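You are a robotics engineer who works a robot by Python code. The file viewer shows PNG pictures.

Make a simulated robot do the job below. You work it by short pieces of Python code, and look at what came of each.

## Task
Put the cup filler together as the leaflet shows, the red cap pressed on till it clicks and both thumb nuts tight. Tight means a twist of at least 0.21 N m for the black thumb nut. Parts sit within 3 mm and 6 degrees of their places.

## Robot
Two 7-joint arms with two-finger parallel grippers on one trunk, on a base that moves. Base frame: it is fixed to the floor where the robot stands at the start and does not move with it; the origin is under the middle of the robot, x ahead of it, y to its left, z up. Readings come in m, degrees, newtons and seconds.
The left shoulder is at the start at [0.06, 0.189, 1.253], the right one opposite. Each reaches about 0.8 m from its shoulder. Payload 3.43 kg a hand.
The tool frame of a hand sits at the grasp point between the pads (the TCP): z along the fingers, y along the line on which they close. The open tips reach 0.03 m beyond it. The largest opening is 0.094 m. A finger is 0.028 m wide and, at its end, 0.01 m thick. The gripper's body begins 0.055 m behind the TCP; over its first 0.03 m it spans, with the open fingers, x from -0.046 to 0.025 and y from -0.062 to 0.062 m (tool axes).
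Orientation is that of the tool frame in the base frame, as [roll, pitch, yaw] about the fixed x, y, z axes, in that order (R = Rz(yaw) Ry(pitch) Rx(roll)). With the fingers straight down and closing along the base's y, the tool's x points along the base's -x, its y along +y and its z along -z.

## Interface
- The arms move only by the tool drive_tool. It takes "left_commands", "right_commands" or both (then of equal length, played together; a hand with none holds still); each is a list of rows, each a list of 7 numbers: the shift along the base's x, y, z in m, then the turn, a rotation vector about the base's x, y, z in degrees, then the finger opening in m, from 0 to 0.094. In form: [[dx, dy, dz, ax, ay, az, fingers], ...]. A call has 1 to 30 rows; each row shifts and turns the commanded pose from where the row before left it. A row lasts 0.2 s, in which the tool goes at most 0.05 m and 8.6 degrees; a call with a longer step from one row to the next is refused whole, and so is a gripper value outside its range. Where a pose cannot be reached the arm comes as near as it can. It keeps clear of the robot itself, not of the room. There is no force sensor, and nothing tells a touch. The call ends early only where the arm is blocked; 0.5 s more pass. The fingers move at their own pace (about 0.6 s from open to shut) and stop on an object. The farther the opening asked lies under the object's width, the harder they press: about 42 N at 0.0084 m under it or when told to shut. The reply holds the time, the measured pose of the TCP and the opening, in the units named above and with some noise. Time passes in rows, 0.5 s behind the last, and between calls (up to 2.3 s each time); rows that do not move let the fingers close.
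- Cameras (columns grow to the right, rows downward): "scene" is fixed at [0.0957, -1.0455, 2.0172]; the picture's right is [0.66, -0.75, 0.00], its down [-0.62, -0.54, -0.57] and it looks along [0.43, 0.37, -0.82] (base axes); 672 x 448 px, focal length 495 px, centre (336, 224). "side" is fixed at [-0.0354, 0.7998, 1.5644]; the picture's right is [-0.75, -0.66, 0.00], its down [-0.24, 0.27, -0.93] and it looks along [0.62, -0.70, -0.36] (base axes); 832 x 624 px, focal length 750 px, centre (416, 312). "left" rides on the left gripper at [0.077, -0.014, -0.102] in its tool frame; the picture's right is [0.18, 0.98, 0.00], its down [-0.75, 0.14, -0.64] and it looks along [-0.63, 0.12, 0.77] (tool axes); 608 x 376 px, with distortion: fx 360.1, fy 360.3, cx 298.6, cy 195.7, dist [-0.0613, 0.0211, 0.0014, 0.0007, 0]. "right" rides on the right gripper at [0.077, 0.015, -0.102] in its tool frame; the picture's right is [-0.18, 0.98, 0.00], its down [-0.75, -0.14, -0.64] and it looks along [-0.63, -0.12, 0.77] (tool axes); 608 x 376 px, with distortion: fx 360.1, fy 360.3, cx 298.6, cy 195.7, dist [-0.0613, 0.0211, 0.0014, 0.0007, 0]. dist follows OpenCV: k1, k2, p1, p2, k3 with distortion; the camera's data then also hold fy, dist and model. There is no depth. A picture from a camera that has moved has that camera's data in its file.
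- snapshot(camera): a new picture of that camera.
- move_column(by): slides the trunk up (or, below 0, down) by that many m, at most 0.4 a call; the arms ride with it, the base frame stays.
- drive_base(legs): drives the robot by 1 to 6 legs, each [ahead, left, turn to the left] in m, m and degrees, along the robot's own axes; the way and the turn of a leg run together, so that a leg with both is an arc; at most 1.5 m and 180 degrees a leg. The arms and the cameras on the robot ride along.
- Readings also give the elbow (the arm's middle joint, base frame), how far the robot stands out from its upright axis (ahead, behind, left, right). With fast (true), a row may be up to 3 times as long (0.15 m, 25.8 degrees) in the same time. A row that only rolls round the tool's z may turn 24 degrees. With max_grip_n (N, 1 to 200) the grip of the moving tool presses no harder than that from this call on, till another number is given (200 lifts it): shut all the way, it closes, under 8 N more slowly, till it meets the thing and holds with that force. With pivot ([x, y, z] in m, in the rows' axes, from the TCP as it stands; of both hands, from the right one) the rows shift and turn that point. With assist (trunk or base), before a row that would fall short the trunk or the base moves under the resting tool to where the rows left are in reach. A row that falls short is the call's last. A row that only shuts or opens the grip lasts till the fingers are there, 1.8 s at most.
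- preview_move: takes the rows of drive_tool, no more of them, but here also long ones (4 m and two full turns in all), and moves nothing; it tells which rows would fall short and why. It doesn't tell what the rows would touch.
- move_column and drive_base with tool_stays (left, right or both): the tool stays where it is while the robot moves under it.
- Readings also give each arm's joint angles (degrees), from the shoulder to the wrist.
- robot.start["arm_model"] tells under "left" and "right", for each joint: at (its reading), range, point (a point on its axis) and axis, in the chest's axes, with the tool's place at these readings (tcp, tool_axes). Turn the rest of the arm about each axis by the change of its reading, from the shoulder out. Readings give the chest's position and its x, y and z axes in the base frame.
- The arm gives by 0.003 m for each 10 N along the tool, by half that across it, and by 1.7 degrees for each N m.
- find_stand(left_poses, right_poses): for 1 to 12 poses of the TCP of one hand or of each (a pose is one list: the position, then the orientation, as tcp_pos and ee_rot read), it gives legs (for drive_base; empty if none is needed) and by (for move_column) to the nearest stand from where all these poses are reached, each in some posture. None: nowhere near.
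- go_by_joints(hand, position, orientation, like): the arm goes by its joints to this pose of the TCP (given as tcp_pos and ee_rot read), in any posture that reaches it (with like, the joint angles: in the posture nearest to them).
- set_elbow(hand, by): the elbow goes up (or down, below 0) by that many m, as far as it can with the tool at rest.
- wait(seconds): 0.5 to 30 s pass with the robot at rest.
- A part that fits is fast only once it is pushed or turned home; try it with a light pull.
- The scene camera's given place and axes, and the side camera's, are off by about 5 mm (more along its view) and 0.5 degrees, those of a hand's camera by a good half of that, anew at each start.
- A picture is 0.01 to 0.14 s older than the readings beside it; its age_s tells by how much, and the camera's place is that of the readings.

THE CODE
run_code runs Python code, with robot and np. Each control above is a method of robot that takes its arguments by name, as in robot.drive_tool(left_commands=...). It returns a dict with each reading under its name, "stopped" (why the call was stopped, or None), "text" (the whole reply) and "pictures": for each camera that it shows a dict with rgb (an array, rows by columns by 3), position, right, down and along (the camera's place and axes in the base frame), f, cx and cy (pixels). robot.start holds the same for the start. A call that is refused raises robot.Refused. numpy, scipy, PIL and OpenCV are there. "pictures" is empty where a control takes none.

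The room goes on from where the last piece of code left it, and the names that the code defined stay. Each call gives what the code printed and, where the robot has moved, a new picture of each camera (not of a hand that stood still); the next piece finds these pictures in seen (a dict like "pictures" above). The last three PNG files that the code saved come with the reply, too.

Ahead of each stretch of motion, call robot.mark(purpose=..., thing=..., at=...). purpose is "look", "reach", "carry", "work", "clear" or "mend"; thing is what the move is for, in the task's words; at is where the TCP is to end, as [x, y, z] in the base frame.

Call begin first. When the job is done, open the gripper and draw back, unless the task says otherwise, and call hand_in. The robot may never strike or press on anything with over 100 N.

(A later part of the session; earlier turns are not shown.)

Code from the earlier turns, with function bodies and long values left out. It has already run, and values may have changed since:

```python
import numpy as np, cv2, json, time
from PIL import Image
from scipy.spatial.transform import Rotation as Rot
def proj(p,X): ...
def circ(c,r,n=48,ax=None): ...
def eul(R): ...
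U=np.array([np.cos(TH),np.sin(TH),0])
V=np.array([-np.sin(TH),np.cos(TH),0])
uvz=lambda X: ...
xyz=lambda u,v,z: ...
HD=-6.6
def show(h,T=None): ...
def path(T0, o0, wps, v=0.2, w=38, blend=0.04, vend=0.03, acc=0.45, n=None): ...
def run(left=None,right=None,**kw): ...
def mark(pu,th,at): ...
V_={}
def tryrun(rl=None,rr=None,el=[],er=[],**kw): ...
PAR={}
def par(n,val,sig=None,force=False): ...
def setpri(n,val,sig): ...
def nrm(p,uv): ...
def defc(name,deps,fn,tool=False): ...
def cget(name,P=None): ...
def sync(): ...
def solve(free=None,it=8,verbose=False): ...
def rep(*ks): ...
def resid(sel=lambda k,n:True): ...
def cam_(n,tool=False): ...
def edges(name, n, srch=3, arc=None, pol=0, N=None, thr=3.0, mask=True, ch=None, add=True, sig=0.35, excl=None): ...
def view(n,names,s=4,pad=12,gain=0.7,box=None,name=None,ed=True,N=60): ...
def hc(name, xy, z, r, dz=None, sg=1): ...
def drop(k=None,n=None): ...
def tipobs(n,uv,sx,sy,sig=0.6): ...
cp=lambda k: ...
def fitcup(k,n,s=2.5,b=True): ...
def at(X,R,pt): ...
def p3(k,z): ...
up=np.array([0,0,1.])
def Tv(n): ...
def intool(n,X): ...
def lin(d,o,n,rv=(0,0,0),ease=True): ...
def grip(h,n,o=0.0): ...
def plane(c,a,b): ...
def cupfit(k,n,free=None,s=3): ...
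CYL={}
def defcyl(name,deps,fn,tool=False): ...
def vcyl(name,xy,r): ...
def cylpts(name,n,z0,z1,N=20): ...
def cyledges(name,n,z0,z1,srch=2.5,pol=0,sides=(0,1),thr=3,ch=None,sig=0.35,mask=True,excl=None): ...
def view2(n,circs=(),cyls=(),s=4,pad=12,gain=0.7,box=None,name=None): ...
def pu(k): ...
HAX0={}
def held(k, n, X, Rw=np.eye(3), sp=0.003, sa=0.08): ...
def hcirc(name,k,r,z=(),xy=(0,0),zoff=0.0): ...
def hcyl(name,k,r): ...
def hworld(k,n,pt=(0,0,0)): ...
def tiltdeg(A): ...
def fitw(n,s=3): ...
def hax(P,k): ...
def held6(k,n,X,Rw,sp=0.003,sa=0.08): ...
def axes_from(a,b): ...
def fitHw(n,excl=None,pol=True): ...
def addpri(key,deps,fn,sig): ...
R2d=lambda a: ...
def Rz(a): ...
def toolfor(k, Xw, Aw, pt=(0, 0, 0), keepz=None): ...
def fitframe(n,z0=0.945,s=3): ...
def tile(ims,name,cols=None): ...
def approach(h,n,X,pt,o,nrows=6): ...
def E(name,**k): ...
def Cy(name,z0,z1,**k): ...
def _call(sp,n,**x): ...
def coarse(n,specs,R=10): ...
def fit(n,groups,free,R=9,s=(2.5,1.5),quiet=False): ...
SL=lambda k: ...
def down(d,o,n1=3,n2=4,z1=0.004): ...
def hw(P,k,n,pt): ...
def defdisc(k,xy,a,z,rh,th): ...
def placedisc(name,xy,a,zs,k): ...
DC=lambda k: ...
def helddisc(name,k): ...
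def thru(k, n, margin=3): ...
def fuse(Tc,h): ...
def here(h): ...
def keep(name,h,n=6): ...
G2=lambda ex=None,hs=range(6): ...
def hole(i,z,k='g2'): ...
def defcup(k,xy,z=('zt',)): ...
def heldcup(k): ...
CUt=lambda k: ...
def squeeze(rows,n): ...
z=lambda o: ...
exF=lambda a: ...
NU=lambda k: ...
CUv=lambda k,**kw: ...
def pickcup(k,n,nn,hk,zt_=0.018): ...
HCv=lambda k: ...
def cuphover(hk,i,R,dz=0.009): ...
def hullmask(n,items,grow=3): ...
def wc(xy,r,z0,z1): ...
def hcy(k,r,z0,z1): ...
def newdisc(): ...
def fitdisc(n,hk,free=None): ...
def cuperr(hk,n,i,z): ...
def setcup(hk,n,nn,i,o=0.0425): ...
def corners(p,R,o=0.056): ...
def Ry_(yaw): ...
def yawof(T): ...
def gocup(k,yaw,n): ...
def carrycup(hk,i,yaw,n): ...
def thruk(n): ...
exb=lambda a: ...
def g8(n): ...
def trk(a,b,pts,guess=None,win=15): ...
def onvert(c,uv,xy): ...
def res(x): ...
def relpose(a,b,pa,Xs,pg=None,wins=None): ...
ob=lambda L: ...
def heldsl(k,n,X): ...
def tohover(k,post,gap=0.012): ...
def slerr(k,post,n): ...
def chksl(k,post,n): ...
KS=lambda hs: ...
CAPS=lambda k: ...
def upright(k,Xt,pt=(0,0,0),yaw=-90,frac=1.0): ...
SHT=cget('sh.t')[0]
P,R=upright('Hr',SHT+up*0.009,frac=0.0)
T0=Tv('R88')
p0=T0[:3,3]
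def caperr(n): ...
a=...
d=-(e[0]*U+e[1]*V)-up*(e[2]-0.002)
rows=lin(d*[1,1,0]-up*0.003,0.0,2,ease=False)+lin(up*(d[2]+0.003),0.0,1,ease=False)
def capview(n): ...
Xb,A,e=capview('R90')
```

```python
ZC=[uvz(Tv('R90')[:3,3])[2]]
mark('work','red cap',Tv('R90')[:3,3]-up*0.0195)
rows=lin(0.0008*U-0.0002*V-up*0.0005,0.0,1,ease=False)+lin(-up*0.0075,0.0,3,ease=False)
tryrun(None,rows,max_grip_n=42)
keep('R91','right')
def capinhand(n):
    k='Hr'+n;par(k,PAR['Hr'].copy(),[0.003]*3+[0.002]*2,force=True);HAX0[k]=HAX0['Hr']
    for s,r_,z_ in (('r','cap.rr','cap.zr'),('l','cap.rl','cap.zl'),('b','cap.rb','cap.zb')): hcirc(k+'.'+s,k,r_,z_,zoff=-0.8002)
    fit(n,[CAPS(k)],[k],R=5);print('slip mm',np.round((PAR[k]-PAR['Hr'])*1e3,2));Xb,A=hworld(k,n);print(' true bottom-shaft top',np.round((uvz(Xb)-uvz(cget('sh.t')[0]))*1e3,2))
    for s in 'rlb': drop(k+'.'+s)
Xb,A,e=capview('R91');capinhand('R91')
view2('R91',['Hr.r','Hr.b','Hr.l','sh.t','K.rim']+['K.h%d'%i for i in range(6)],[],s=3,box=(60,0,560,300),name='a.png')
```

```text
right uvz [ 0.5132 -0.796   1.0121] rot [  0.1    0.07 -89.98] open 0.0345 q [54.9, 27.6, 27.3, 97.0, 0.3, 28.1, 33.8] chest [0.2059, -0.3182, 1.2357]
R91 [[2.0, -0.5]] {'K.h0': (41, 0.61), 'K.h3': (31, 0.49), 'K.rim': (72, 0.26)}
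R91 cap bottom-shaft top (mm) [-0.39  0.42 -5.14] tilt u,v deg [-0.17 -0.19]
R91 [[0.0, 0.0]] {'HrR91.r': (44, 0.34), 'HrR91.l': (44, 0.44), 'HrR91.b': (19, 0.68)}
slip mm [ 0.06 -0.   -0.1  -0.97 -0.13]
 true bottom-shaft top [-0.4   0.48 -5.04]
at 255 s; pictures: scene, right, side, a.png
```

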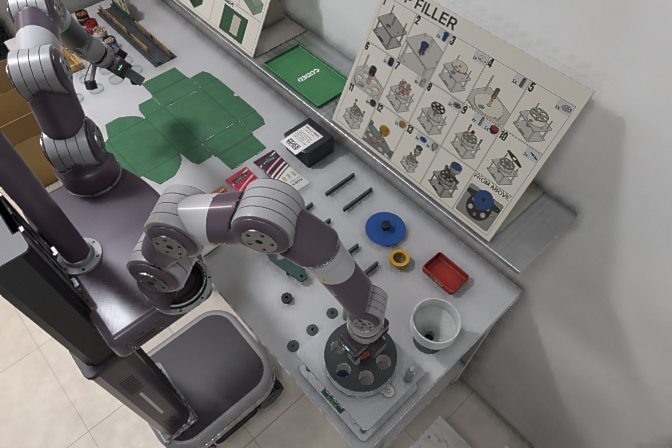

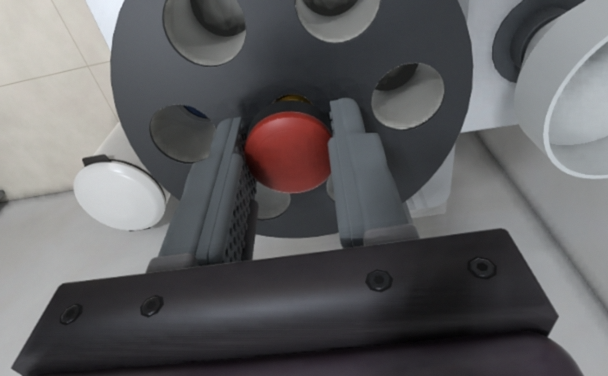

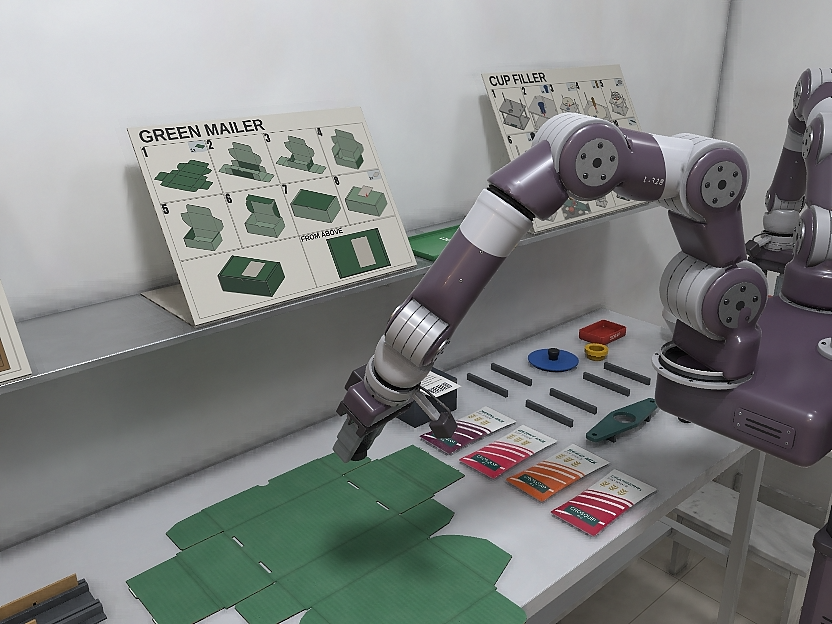

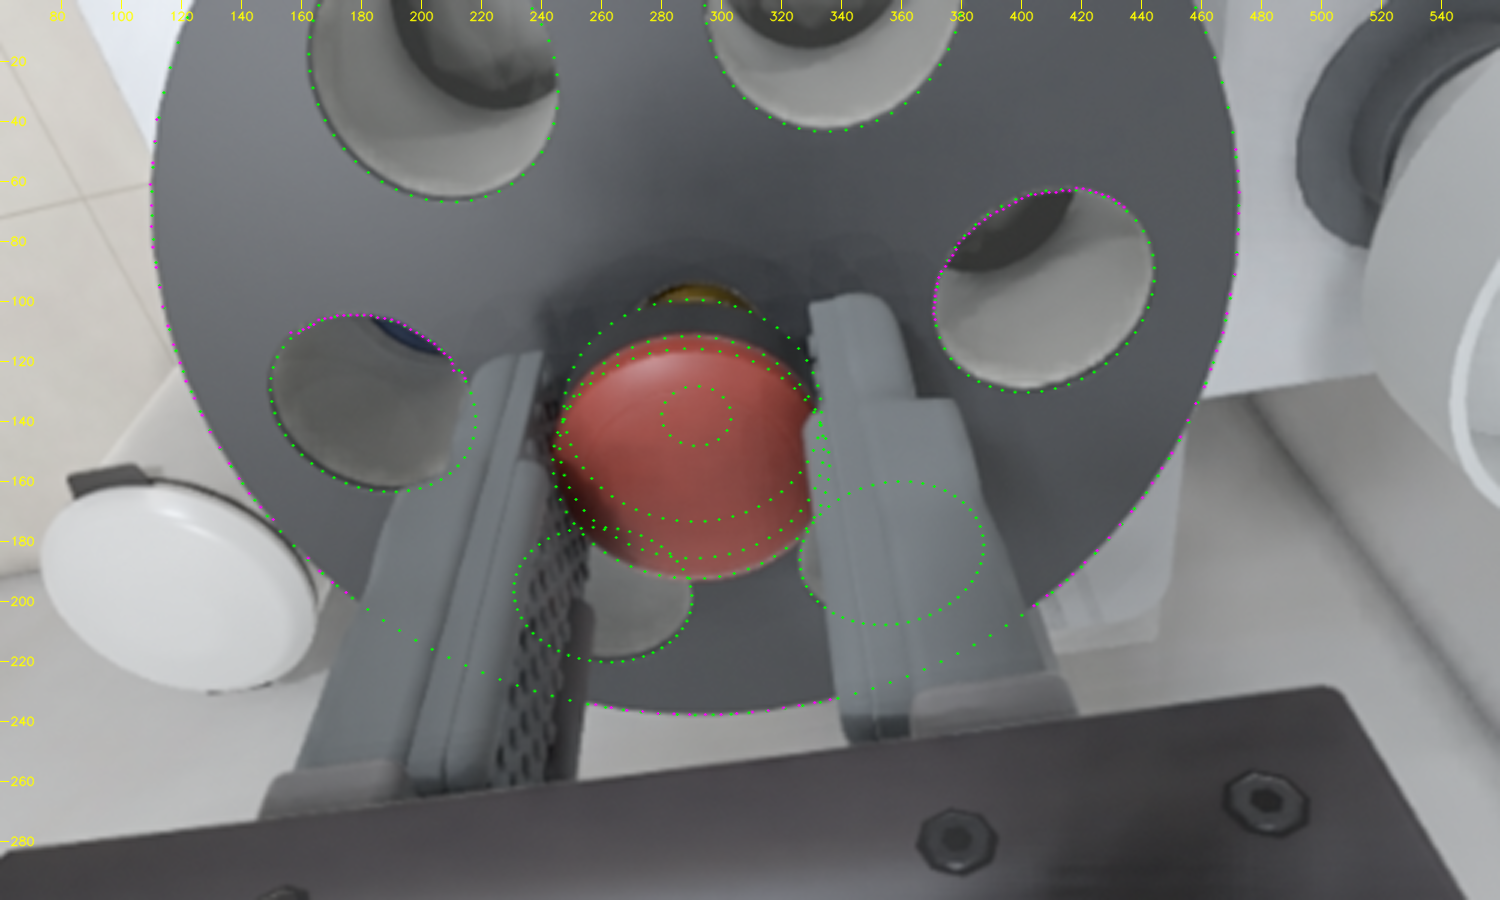

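```python
rows=lin(0.0003*U-0.0003*V-up*0.009,0.0,3,ease=False)+lin(-up*0.009,0.0,5,ease=False)
r=run(right=rows,max_grip_n=42);show('right');print(r['stopped'])
keep('R92','right')
Xb,A,e=capview('R92');capinhand('R92')
view2('R92',['Hr.r','Hr.b','Hr.l','sh.t','K.rim']+['K.h%d'%i for i in range(6)],[],s=3,box=(60,0,560,300),name='a.png')
print(r['text'][:600])
```

```text
right uvz [ 0.5121 -0.7971  1.0035] rot [  0.16  -0.24 -90.01] open 0.0345 q [55.0, 29.2, 27.8, 96.0, 0.3, 26.8, 33.9] chest [0.2047, -0.3149, 1.2361]
None
R92 [[0.0, 2.5]] {'K.h0': (44, 0.64), 'K.h3': (32, 0.55), 'K.rim': (70, 0.16)}
R92 cap bottom-shaft top (mm) [ -0.21   0.35 -14.24] tilt u,v deg [-0.26  0.1 ]
R92 [[-1.0, -0.5]] {'HrR92.r': (44, 0.35), 'HrR92.l': (44, 0.45), 'HrR92.b': (10, 1.02)}
slip mm [ 0.52  0.   -0.72  0.29 -0.26]
 true bottom-shaft top [ -0.21   0.87 -13.52]
clock: 256.9
left_tcp_pos: [0.6051, 0.2039, 1.0474]
left_ee_rot: [180.0, 30.5, -176.8]
left_opening: 0.0282
left_joint angles: [64.8, 17.1, 49.1, 76.9, 55.6, 29.7, -101.8]
left_elbow: [0.403, 0.0374, 1.4215]
right_tcp_pos: [0.4176, -0.8505, 1.0036]
right_ee_rot: [179.9, 0.2, 83.5]
right_opening: 0.0345
right_joint angles: [55.0, 29.2, 27.8, 96.0, 0.3, 26.8, 33.9]
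right_elbow: [0.3479, -0.7119, 1.4303]
right joints allow a turn about the tool's z of: [130.0, -200.0]
trunk travel left (down, up): [-0.811, 0.179]
robot x, y, heading: [0.2035, -0.318, -7.5]
stands out: [0.361, 0.26, 0.615, 0.554]
at 257 s; pictures: scene, right, side, a.png
```

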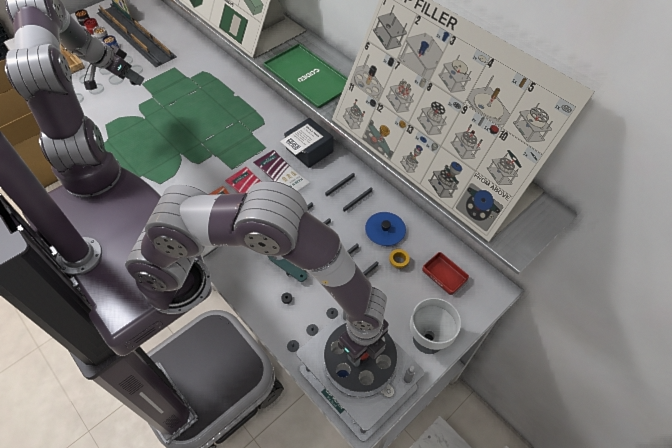

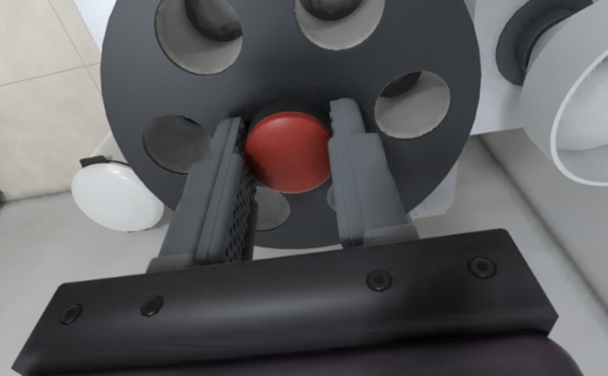

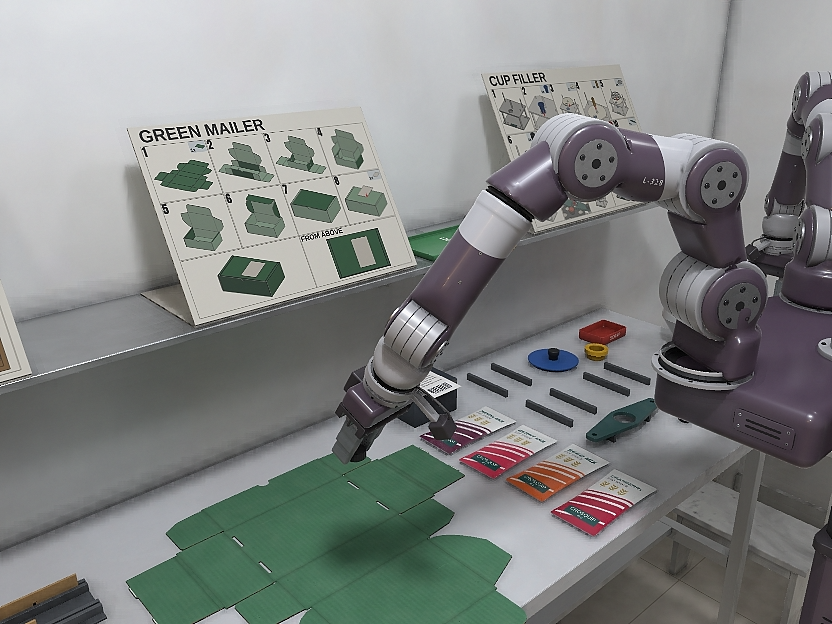

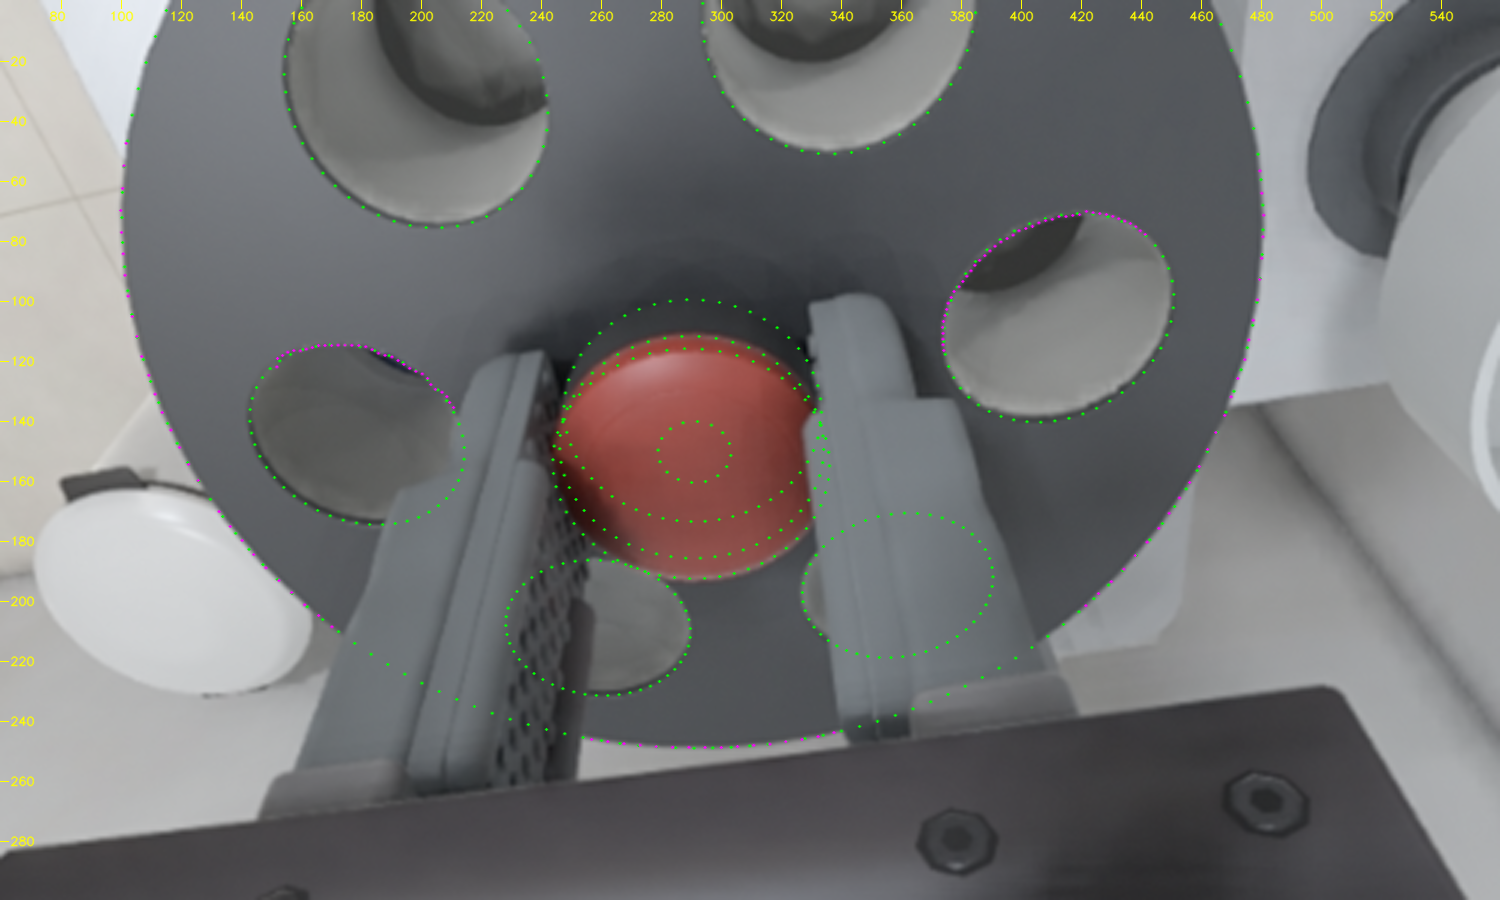

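```python
rows=lin(-up*0.006,0.0,4,ease=False)
r=run(right=rows,max_grip_n=42);show('right');print(r['stopped'])
keep('R93','right')
Xb,A,e=capview('R93');capinhand('R93')
view2('R93',['Hr.r','Hr.b','Hr.l','sh.t','K.rim']+['K.h%d'%i for i in range(6)],[],s=3,box=(60,0,560,300),name='a.png')
```

```text
right uvz [ 0.5128 -0.7966  0.9994] rot [  0.41  -0.27 -90.16] open 0.0351 q [55.0, 29.6, 28.0, 95.8, 0.5, 26.3, 33.7] chest [0.2042, -0.3133, 1.2357]
None
R93 [[1.5, -1.0]] {'K.h0': (43, 0.63), 'K.h3': (32, 0.43), 'K.rim': (60, 0.24)}
R93 cap bottom-shaft top (mm) [ -0.09   0.29 -16.66] tilt u,v deg [-0.5   0.15]
R93 [[0.0, 3.0]] {'HrR93.r': (46, 0.3), 'HrR93.l': (45, 0.48)}
slip mm [ 0.26  0.04 -2.69 -0.28 -0.16]
 true bottom-shaft top [ -0.07   0.56 -13.98]
at 258 s; pictures: scene, right, side, a.png
```

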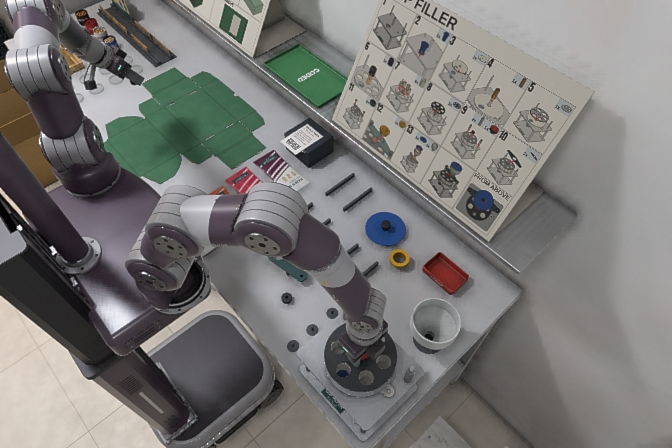

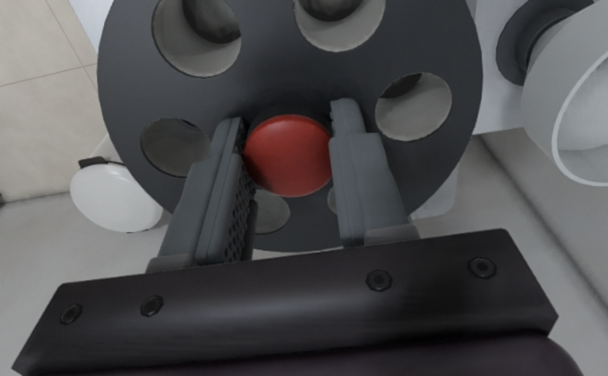

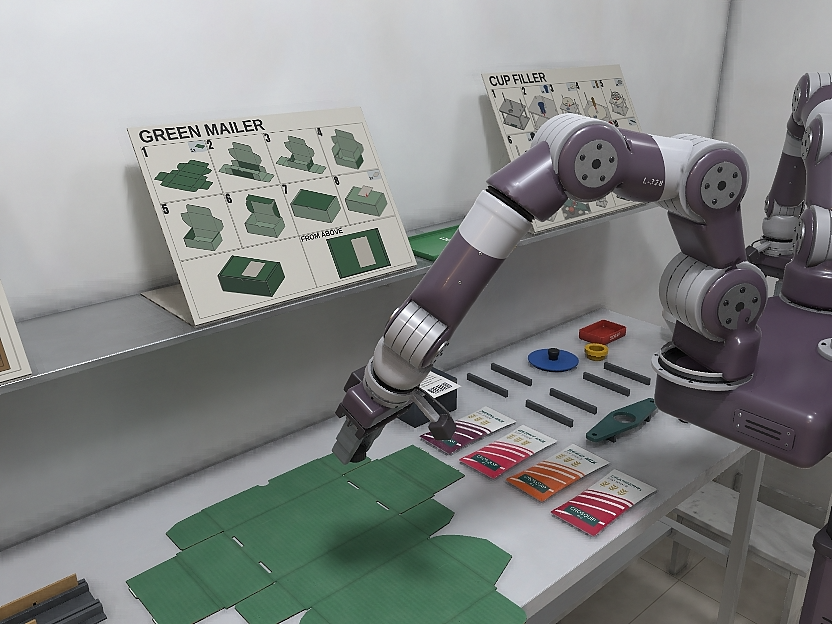

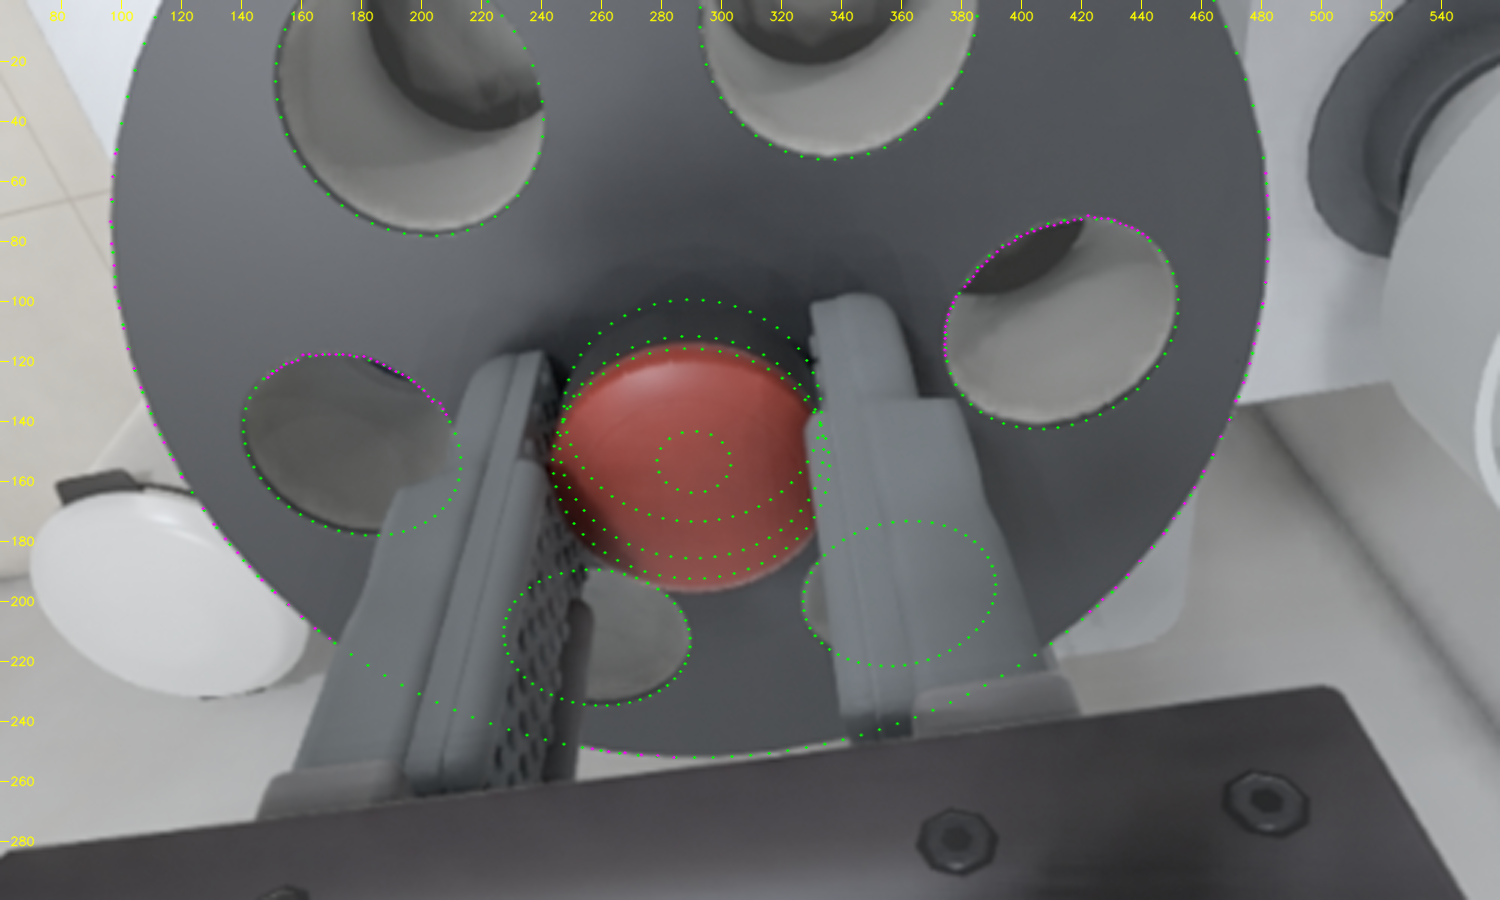

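```python
rows=lin(up*0.012,0.0,3,ease=False)+lin(up*0.003,0.0,2,ease=False)
r=run(right=rows,max_grip_n=42);show('right');print(r['stopped'])
keep('R94','right')
Xb,A,e=capview('R94');capinhand('R94')
view2('R94',['Hr.r','Hr.b','Hr.l','sh.t','K.rim']+['K.h%d'%i for i in range(6)],[],s=3,box=(60,0,560,300),name='a.png')
```

```text
right uvz [ 0.512  -0.7969  0.9992] rot [  0.22   0.   -90.03] open 0.0344 q [55.0, 28.9, 28.1, 96.5, 0.6, 26.4, 33.6] chest [0.2062, -0.3171, 1.2358]
None
R94 [[-0.5, 1.0]] {'K.h0': (43, 0.65), 'K.h3': (32, 0.38), 'K.rim': (59, 0.21)}
R94 cap bottom-shaft top (mm) [ -0.08   0.28 -17.59] tilt u,v deg [-0.32 -0.13]
R94 [[0.0, 4.0]] {'HrR94.r': (45, 0.34), 'HrR94.l': (43, 0.46), 'HrR94.b': (4, 0.36)}
slip mm [ 0.31 -0.   -3.62 -0.97 -0.05]
 true bottom-shaft top [ -0.1    0.59 -13.97]
at 259 s; pictures: scene, side, a.png
```

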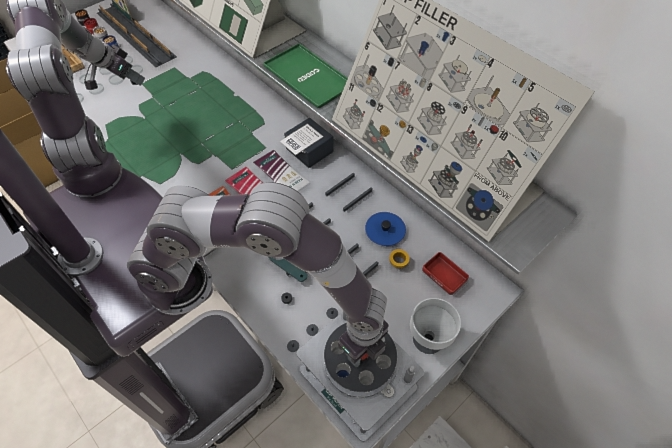

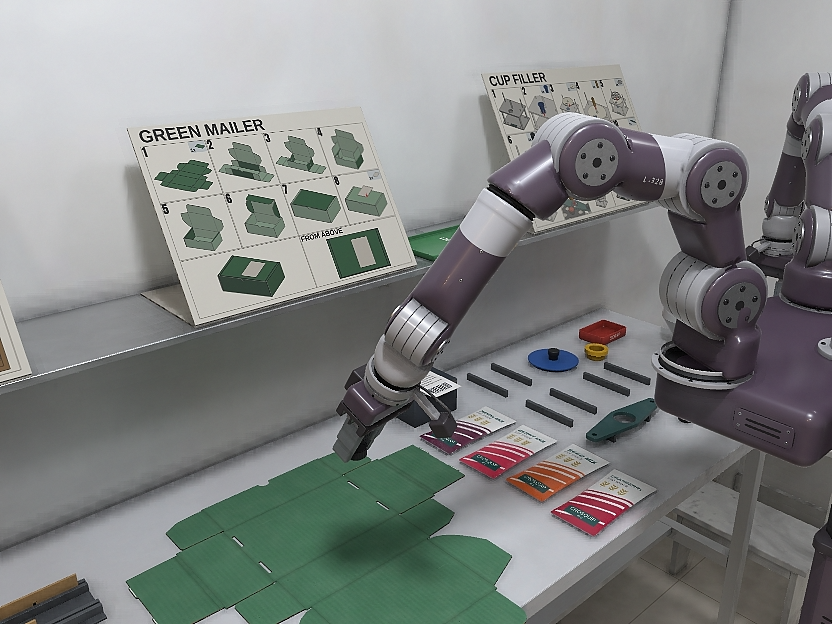

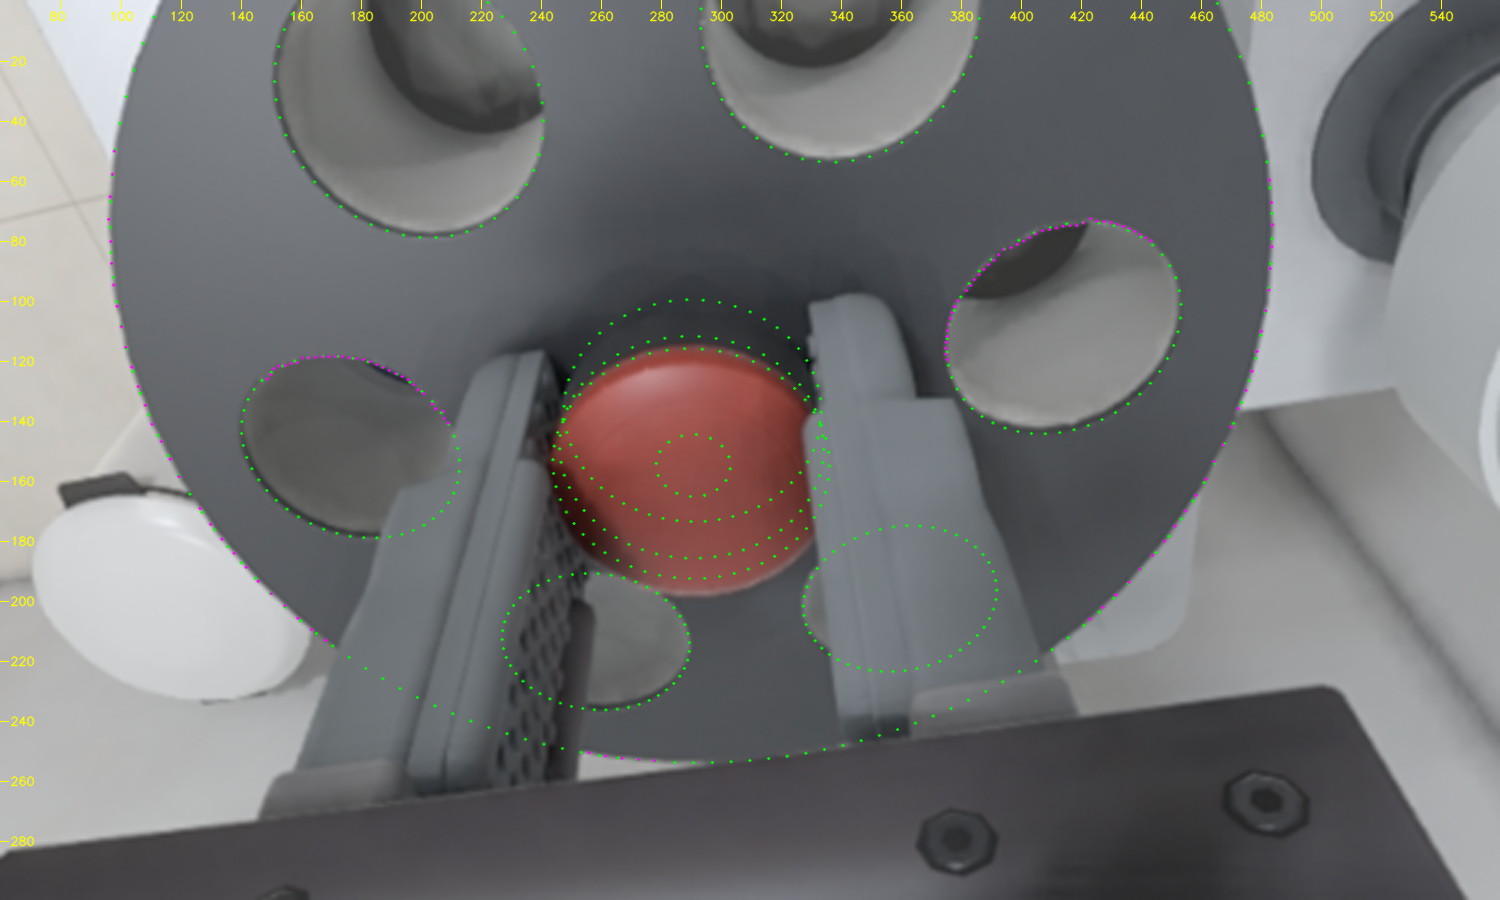

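```python
mark('clear','red cap',Tv('R94')[:3,3]+up*0.05)
run(right=[z(0.046)]);show('right')
keep('R95','right')
Xb,A,e=capview('R95');capinhand('R95')
Xb_=xyz(0.587,-0.396,0.822)
L=[]
for n,p in V_.items():
    try:
        c=cam_(n);d=Xb_-np.array(c['position']);q=np.ravel(proj(c,np.array([Xb_])))
        if d@np.array(c['along'])>0 and -30<q[0]<p['rgb'].shape[1]+30 and -30<q[1]<(p['rgb'].shape[0] if n[0] in 'SD' else 260): L.append((n,np.round(q).tolist(),round(np.linalg.norm(d),2)))
    except Exception as e_: pass
print(L)
```

```text
right uvz [ 0.512  -0.7961  1.0031] rot [ -0.09   0.25 -90.12] open 0.0455 q [55.0, 28.8, 27.8, 96.4, 0.3, 27.3, 33.9] chest [0.2057, -0.3163, 1.2352]
R95 [[2.0, -1.0]] {'K.h0': (43, 0.57), 'K.h3': (24, 0.41), 'K.rim': (74, 0.24)}
R95 cap bottom-shaft top (mm) [ -1.74   0.18 -14.04] tilt u,v deg [ 0.01 -0.36]
R95 [[3.0, -2.0]] {'HrR95.r': (65, 0.18), 'HrR95.l': (53, 0.41), 'HrR95.b': (7, 0.54)}
slip mm [ 0.77  1.64 -0.45 -0.73 -0.17]
 true bottom-shaft top [ -0.1    0.94 -13.59]
[('R0', [323.0, 215.0], np.float64(0.69)), ('L0', [-5.0, 78.0], np.float64(0.69)), ('S0', [278.0, 253.0], np.float64(1.41)), ('D0', [624.0, 417.0], np.float64(1.57)), ('R1', [235.0, 158.0], np.float64(0.61)), ('D1', [624.0, 417.0], np.float64(1.57)), ('R2', [229.0, 188.0], np.float64(0.55)), ('D4', [624.0, 417.0], np.float64(1.57)), ('R7', [133.0, 99.0], np.float64(0.53)), ('S1', [278.0, 253.0], np.float64(1.41)), ('S2', [278.0, 253.0], np.float64(1.41)), ('R12', [194.0, 201.0], np.float64(0.2)), ('R13', [196.0, 198.0], np.float64(0.2)), ('R14', [185.0, 226.0], np.float64(0.19)), ('R15', [184.0, 226.0], np.float64(0.19)), ('R16', [199.0, 190.0], np.float64(0.2)), ('S3', [278.0, 253.0], np.float64(1.41)), ('S4', [278.0, 253.0], np.float64(1.41)), ('S5', [278.0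, 253.0], np.float64(1.41)), ('D5', [624.0, 417.0], np.float64(1.57)), ('S6', [278.0, 253.0], np.float64(1.41)), ('R47', [472.0, 158.0], np.float64(0.23)), ('R48', [493.0, 187.0], np.float64(0.21)), ('R48g', [490.0, 188.0], np.float64(0.21)), ('R51', [407.0, 216.0], np.float64(0.24)), ('R52', [416.0, 250.0], np.float64(0.23)), ('R52g', [416.0, 249.0], np.float64(0.23)), ('S7', [278.0, 253.0], np.float64(1.41)), ('D6', [624.0, 417.0], np.float64(1.57))]
at 260 s; pictures: scene, right, side
```

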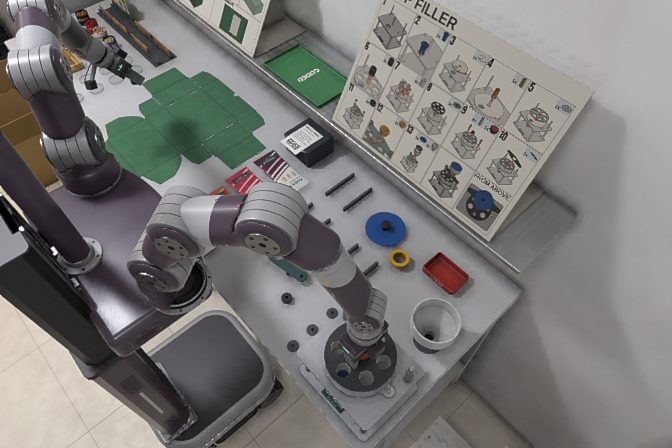

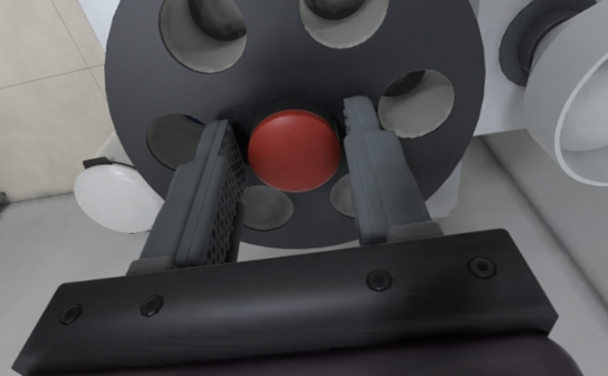

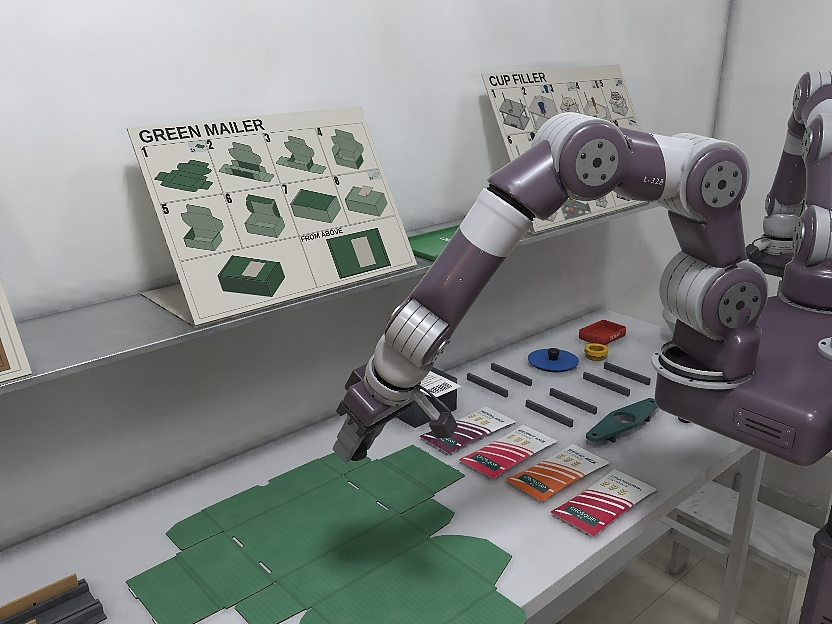

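```python
ims=[]
for n in ['R12','R14','R47','R48','R51','R52']:
    im=(255*(np.clip(V_[n]['rgb'],0,255)/255.)**0.75).astype(np.uint8);im=cv2.resize(im,None,fx=1.5,fy=1.5,interpolation=cv2.INTER_CUBIC);cv2.putText(im,n,(5,25),0,0.8,(255,255,0),2);ims.append(im)
    print(n,uvz(Tv(n)[:3,3]),yawof(Tv(n)))
tile(ims,'a.png',2)
im=np.clip(V_['D6']['rgb'],0,255).astype(np.uint8)[385:455,575:670];a=cv2.resize(im,None,fx=9,fy=9,interpolation=cv2.INTER_CUBIC)
im=np.clip(V_['S6']['rgb'],0,255).astype(np.uint8)[215:295,240:320];b=cv2.resize(im,None,fx=9,fy=9,interpolation=cv2.INTER_CUBIC)
tile([a,b],'b.png')
```

```text
R12 [ 0.648  -0.359   0.8653] -90.02542049633774
R14 [ 0.6474 -0.361   0.8443] -89.98461647586153
R47 [ 0.4937 -0.4507  0.8877] -30.366410693250522
R48 [ 0.4955 -0.4514  0.8589] -30.468640435271787
R51 [ 0.4869 -0.3534  0.887 ] -54.879520879165476
R52 [ 0.4863 -0.351   0.8603] -54.826432192747355
at 260 s; pictures: a.png, b.png
```

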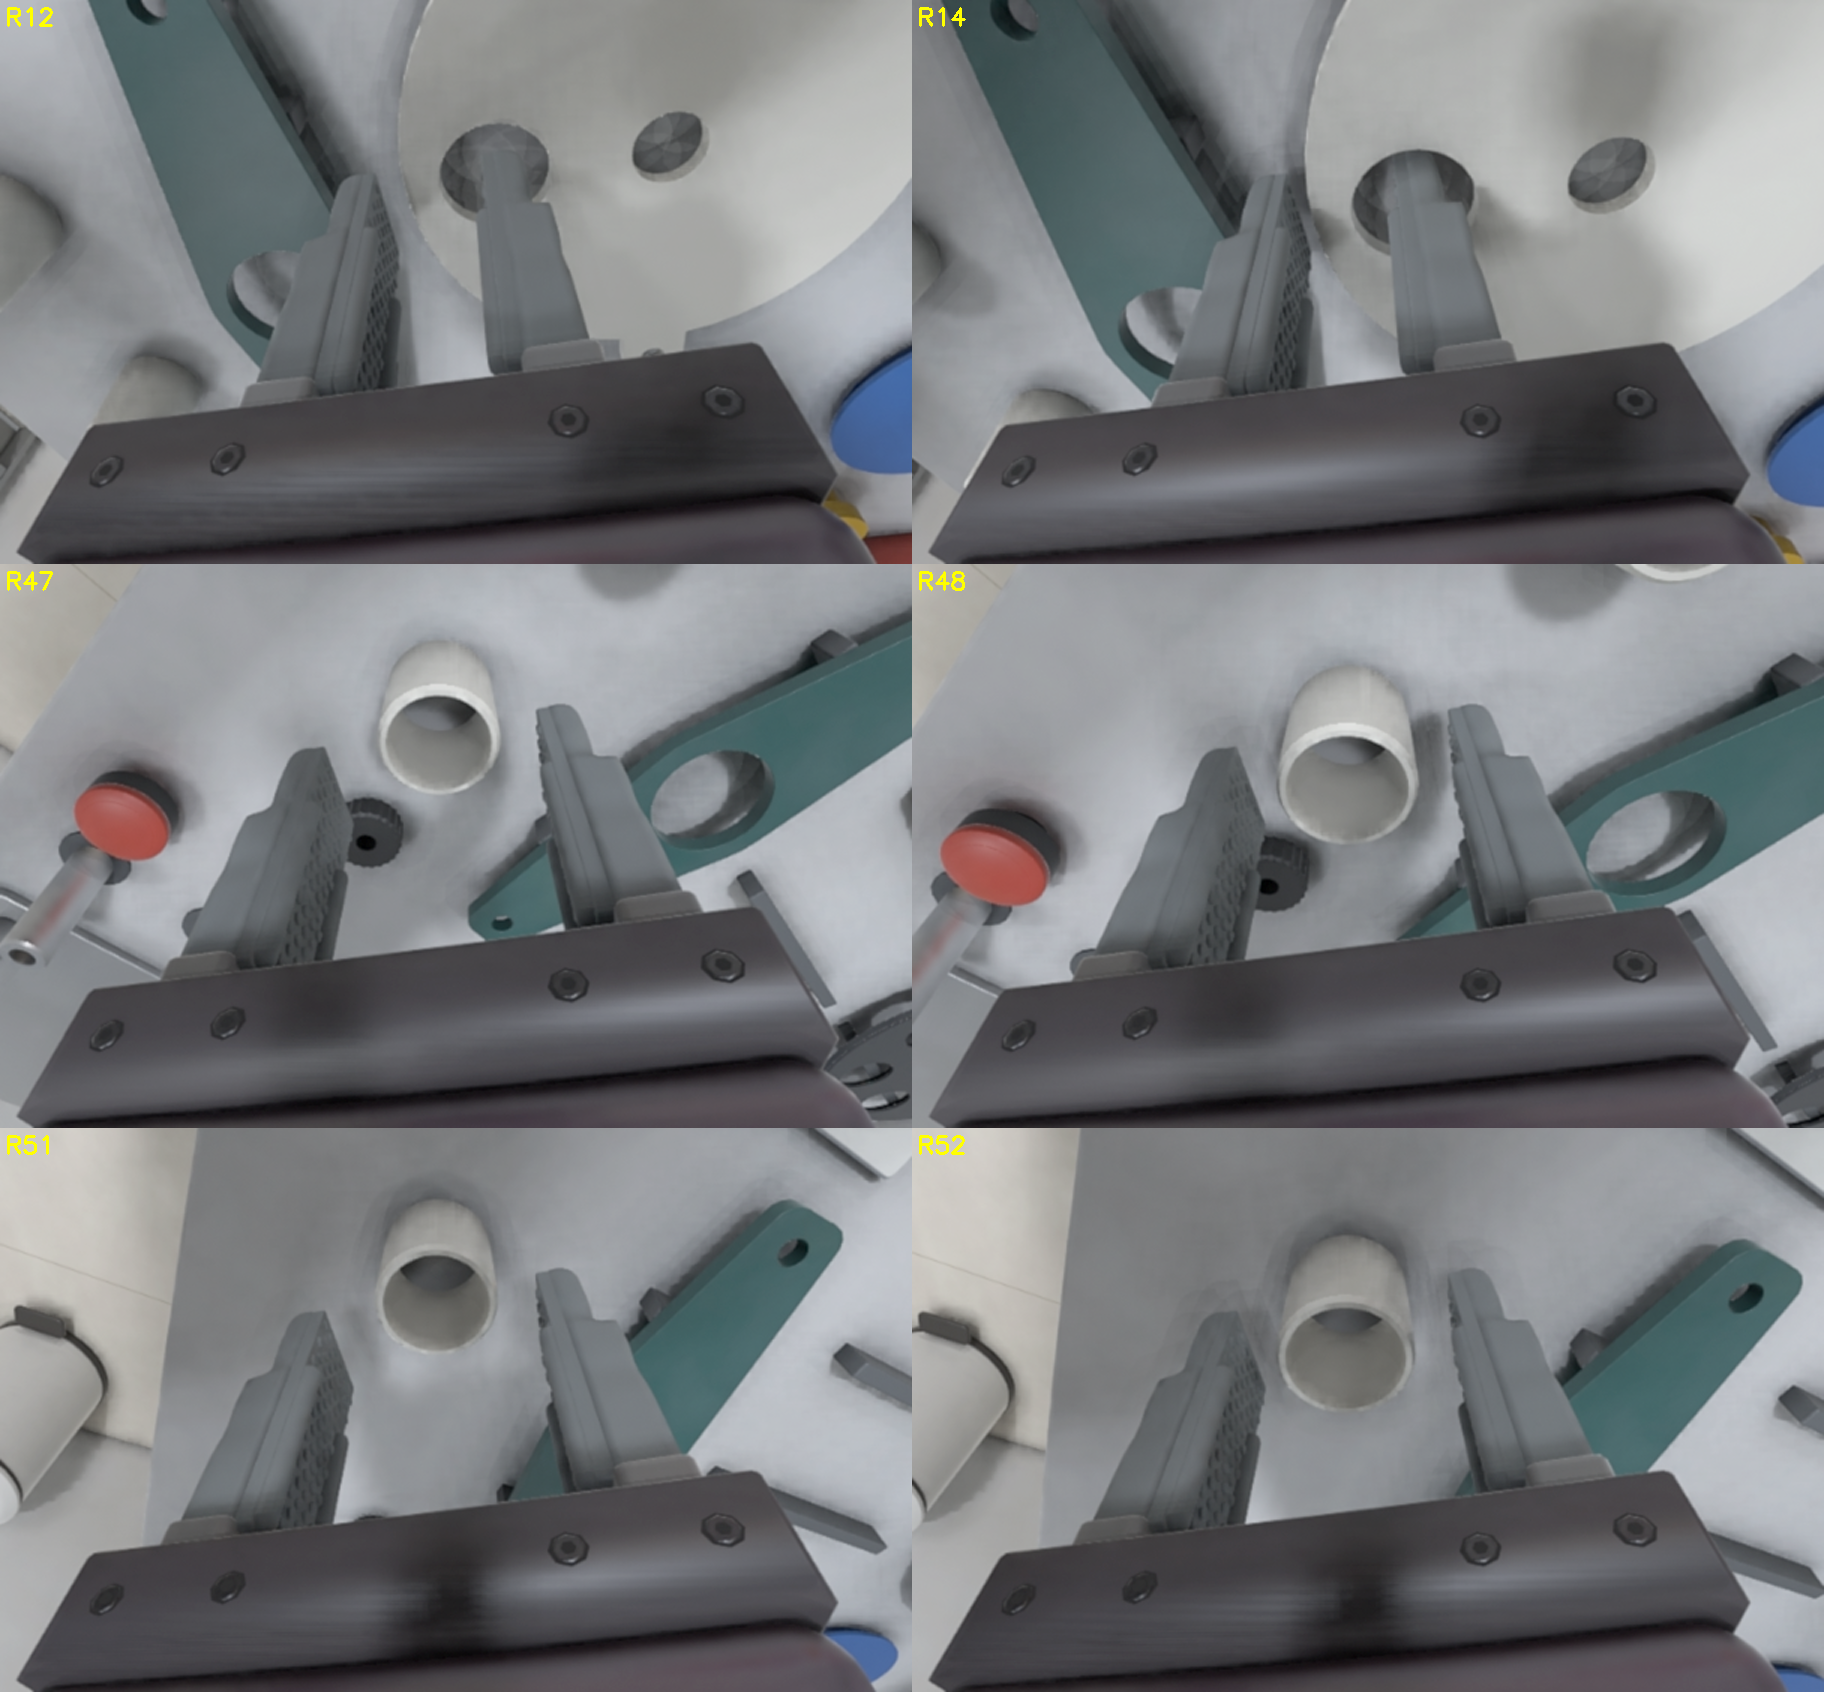

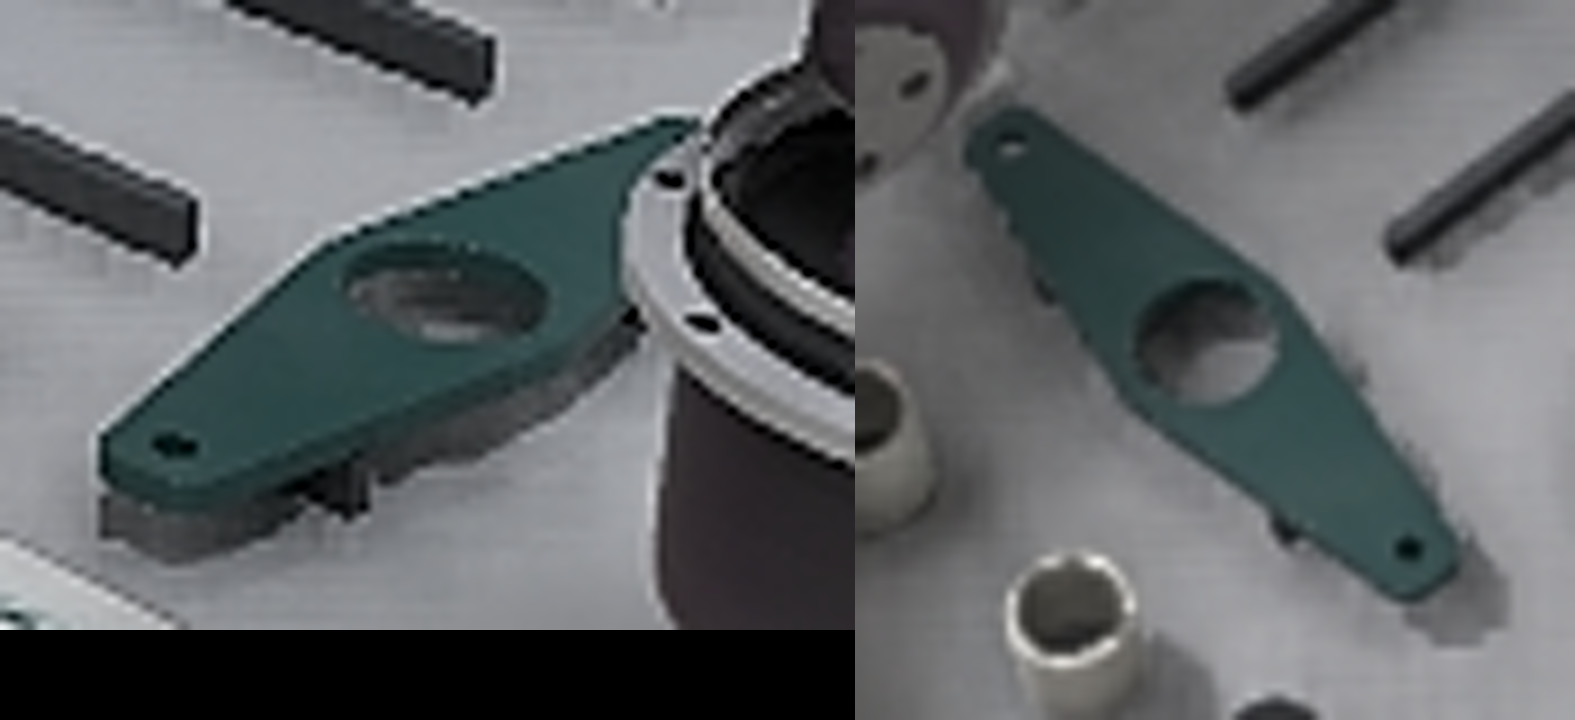

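```python
par('B',xyz(0.587,-0.396,0)[:2],[0.005]*2);par('B.a',np.array([np.radians(HD)]),[0.05]);par('B.z',np.array([0.822]),[0.004])
par('B.nth',np.array([-0.008]),[0.003]);par('B.rc',np.array([0.023]),[0.003]);par('B.re',np.array([0.0048]),[0.001]);par('B.L',np.array([0.1]),[0.002]);par('B.off',np.array([0.0]),[0.002])
par('B.w0',np.array([0.032]),[0.004]);par('B.w1',np.array([0.015]),[0.004])
def defbridge(k,frame,deps,tool=False):
    # frame(P)->(origin of top face, axes): x across (u), y along (v), z up
    def cc_(name,y,zk,r,x=None):
        def fn(P):
            o,A=frame(P);return o+A@np.array([P['B.off'][0] if y==0 else 0,y*P['B.L'][0],P[zk][0] if zk else 0]),P[r][0],A
        defc(k+'.'+name,deps+['B.off','B.L',r]+([zk] if zk else []),fn,tool=tool)
    cc_('c',0,None,'B.rc');cc_('cb',0,'B.nth','B.rc')
    for nm,y in(('L',1),('R',-1)): cc_(nm,y,None,'B.re');cc_(nm+'b',y,'B.nth','B.re')
    for nm,y in(('L',1),('R',-1)):
        for sx,x in(('f',1),('n',-1)):
            for zz,zk in(('',None),('b','B.nth')):
                def fn(P,x=x,y=y,zk=zk):
                    o,A=frame(P);h=P[zk][0] if zk else 0;a=o+A@np.array([x*P['B.w0'][0],0,h]);b=o+A@np.array([x*P['B.w1'][0],y*0.1,h]);d=b-a;return a,d/np.linalg.norm(d),1e-5
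                defcyl(k+'.e'+nm+sx+zz,deps+['B.w0','B.w1']+([zk] if zk else []),fn,tool=tool)
defbridge('B',lambda P:(np.r_[P['B'],P['B.z'][0]],Rz(P['B.a'][0])),['B','B.a','B.z'])
GC=np.array([1.0,-0.6,-0.2])
def showB(n,k='B',s=3,box=(0,0,608,300),name='a.png'):
    c=cam_(n,k!='B' and k!='B2');im=(255*(np.clip(V_[n]['rgb'],0,255)/255.)**0.7).astype(np.uint8)[box[1]:box[3],box[0]:box[2]];im=cv2.resize(im,None,fx=s,fy=s,interpolation=cv2.INTER_CUBIC)
    pts=[]
    for q in('c','cb','L','Lb','R','Rb'):
        x,r,ax=cget(k+'.'+q);pts.append(circ(x,r,40 if q[0]=='c' else 16,ax))
    for q in [a+b+c_ for a in 'LR' for b in 'fn' for c_ in('','b')]:
        a,d,_=CYL[k+'.e'+q][1](PAR);pts.append(a+np.linspace(0,0.11,23)[:,None]*d)
    for P_ in pts:
        ok=(P_-np.array(c['position']))@np.array(c['along'])>0.02
        for x,y in proj(c,P_[ok]).reshape(-1,2) if ok.any() else []:
            if abs(x)<2000 and abs(y)<2000: cv2.circle(im,(int((x-box[0]+.5)*s),int((y-box[1]+.5)*s)),1,(255,255,0),-1)
    if name: Image.fromarray(im).save(name)
    return im
tile([showB(n,s=1.5,name=None) for n in ['R12','R14','R47','R48','R51','R52']],'a.png',2)
```

```text
at 260 s; pictures: a.png
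```

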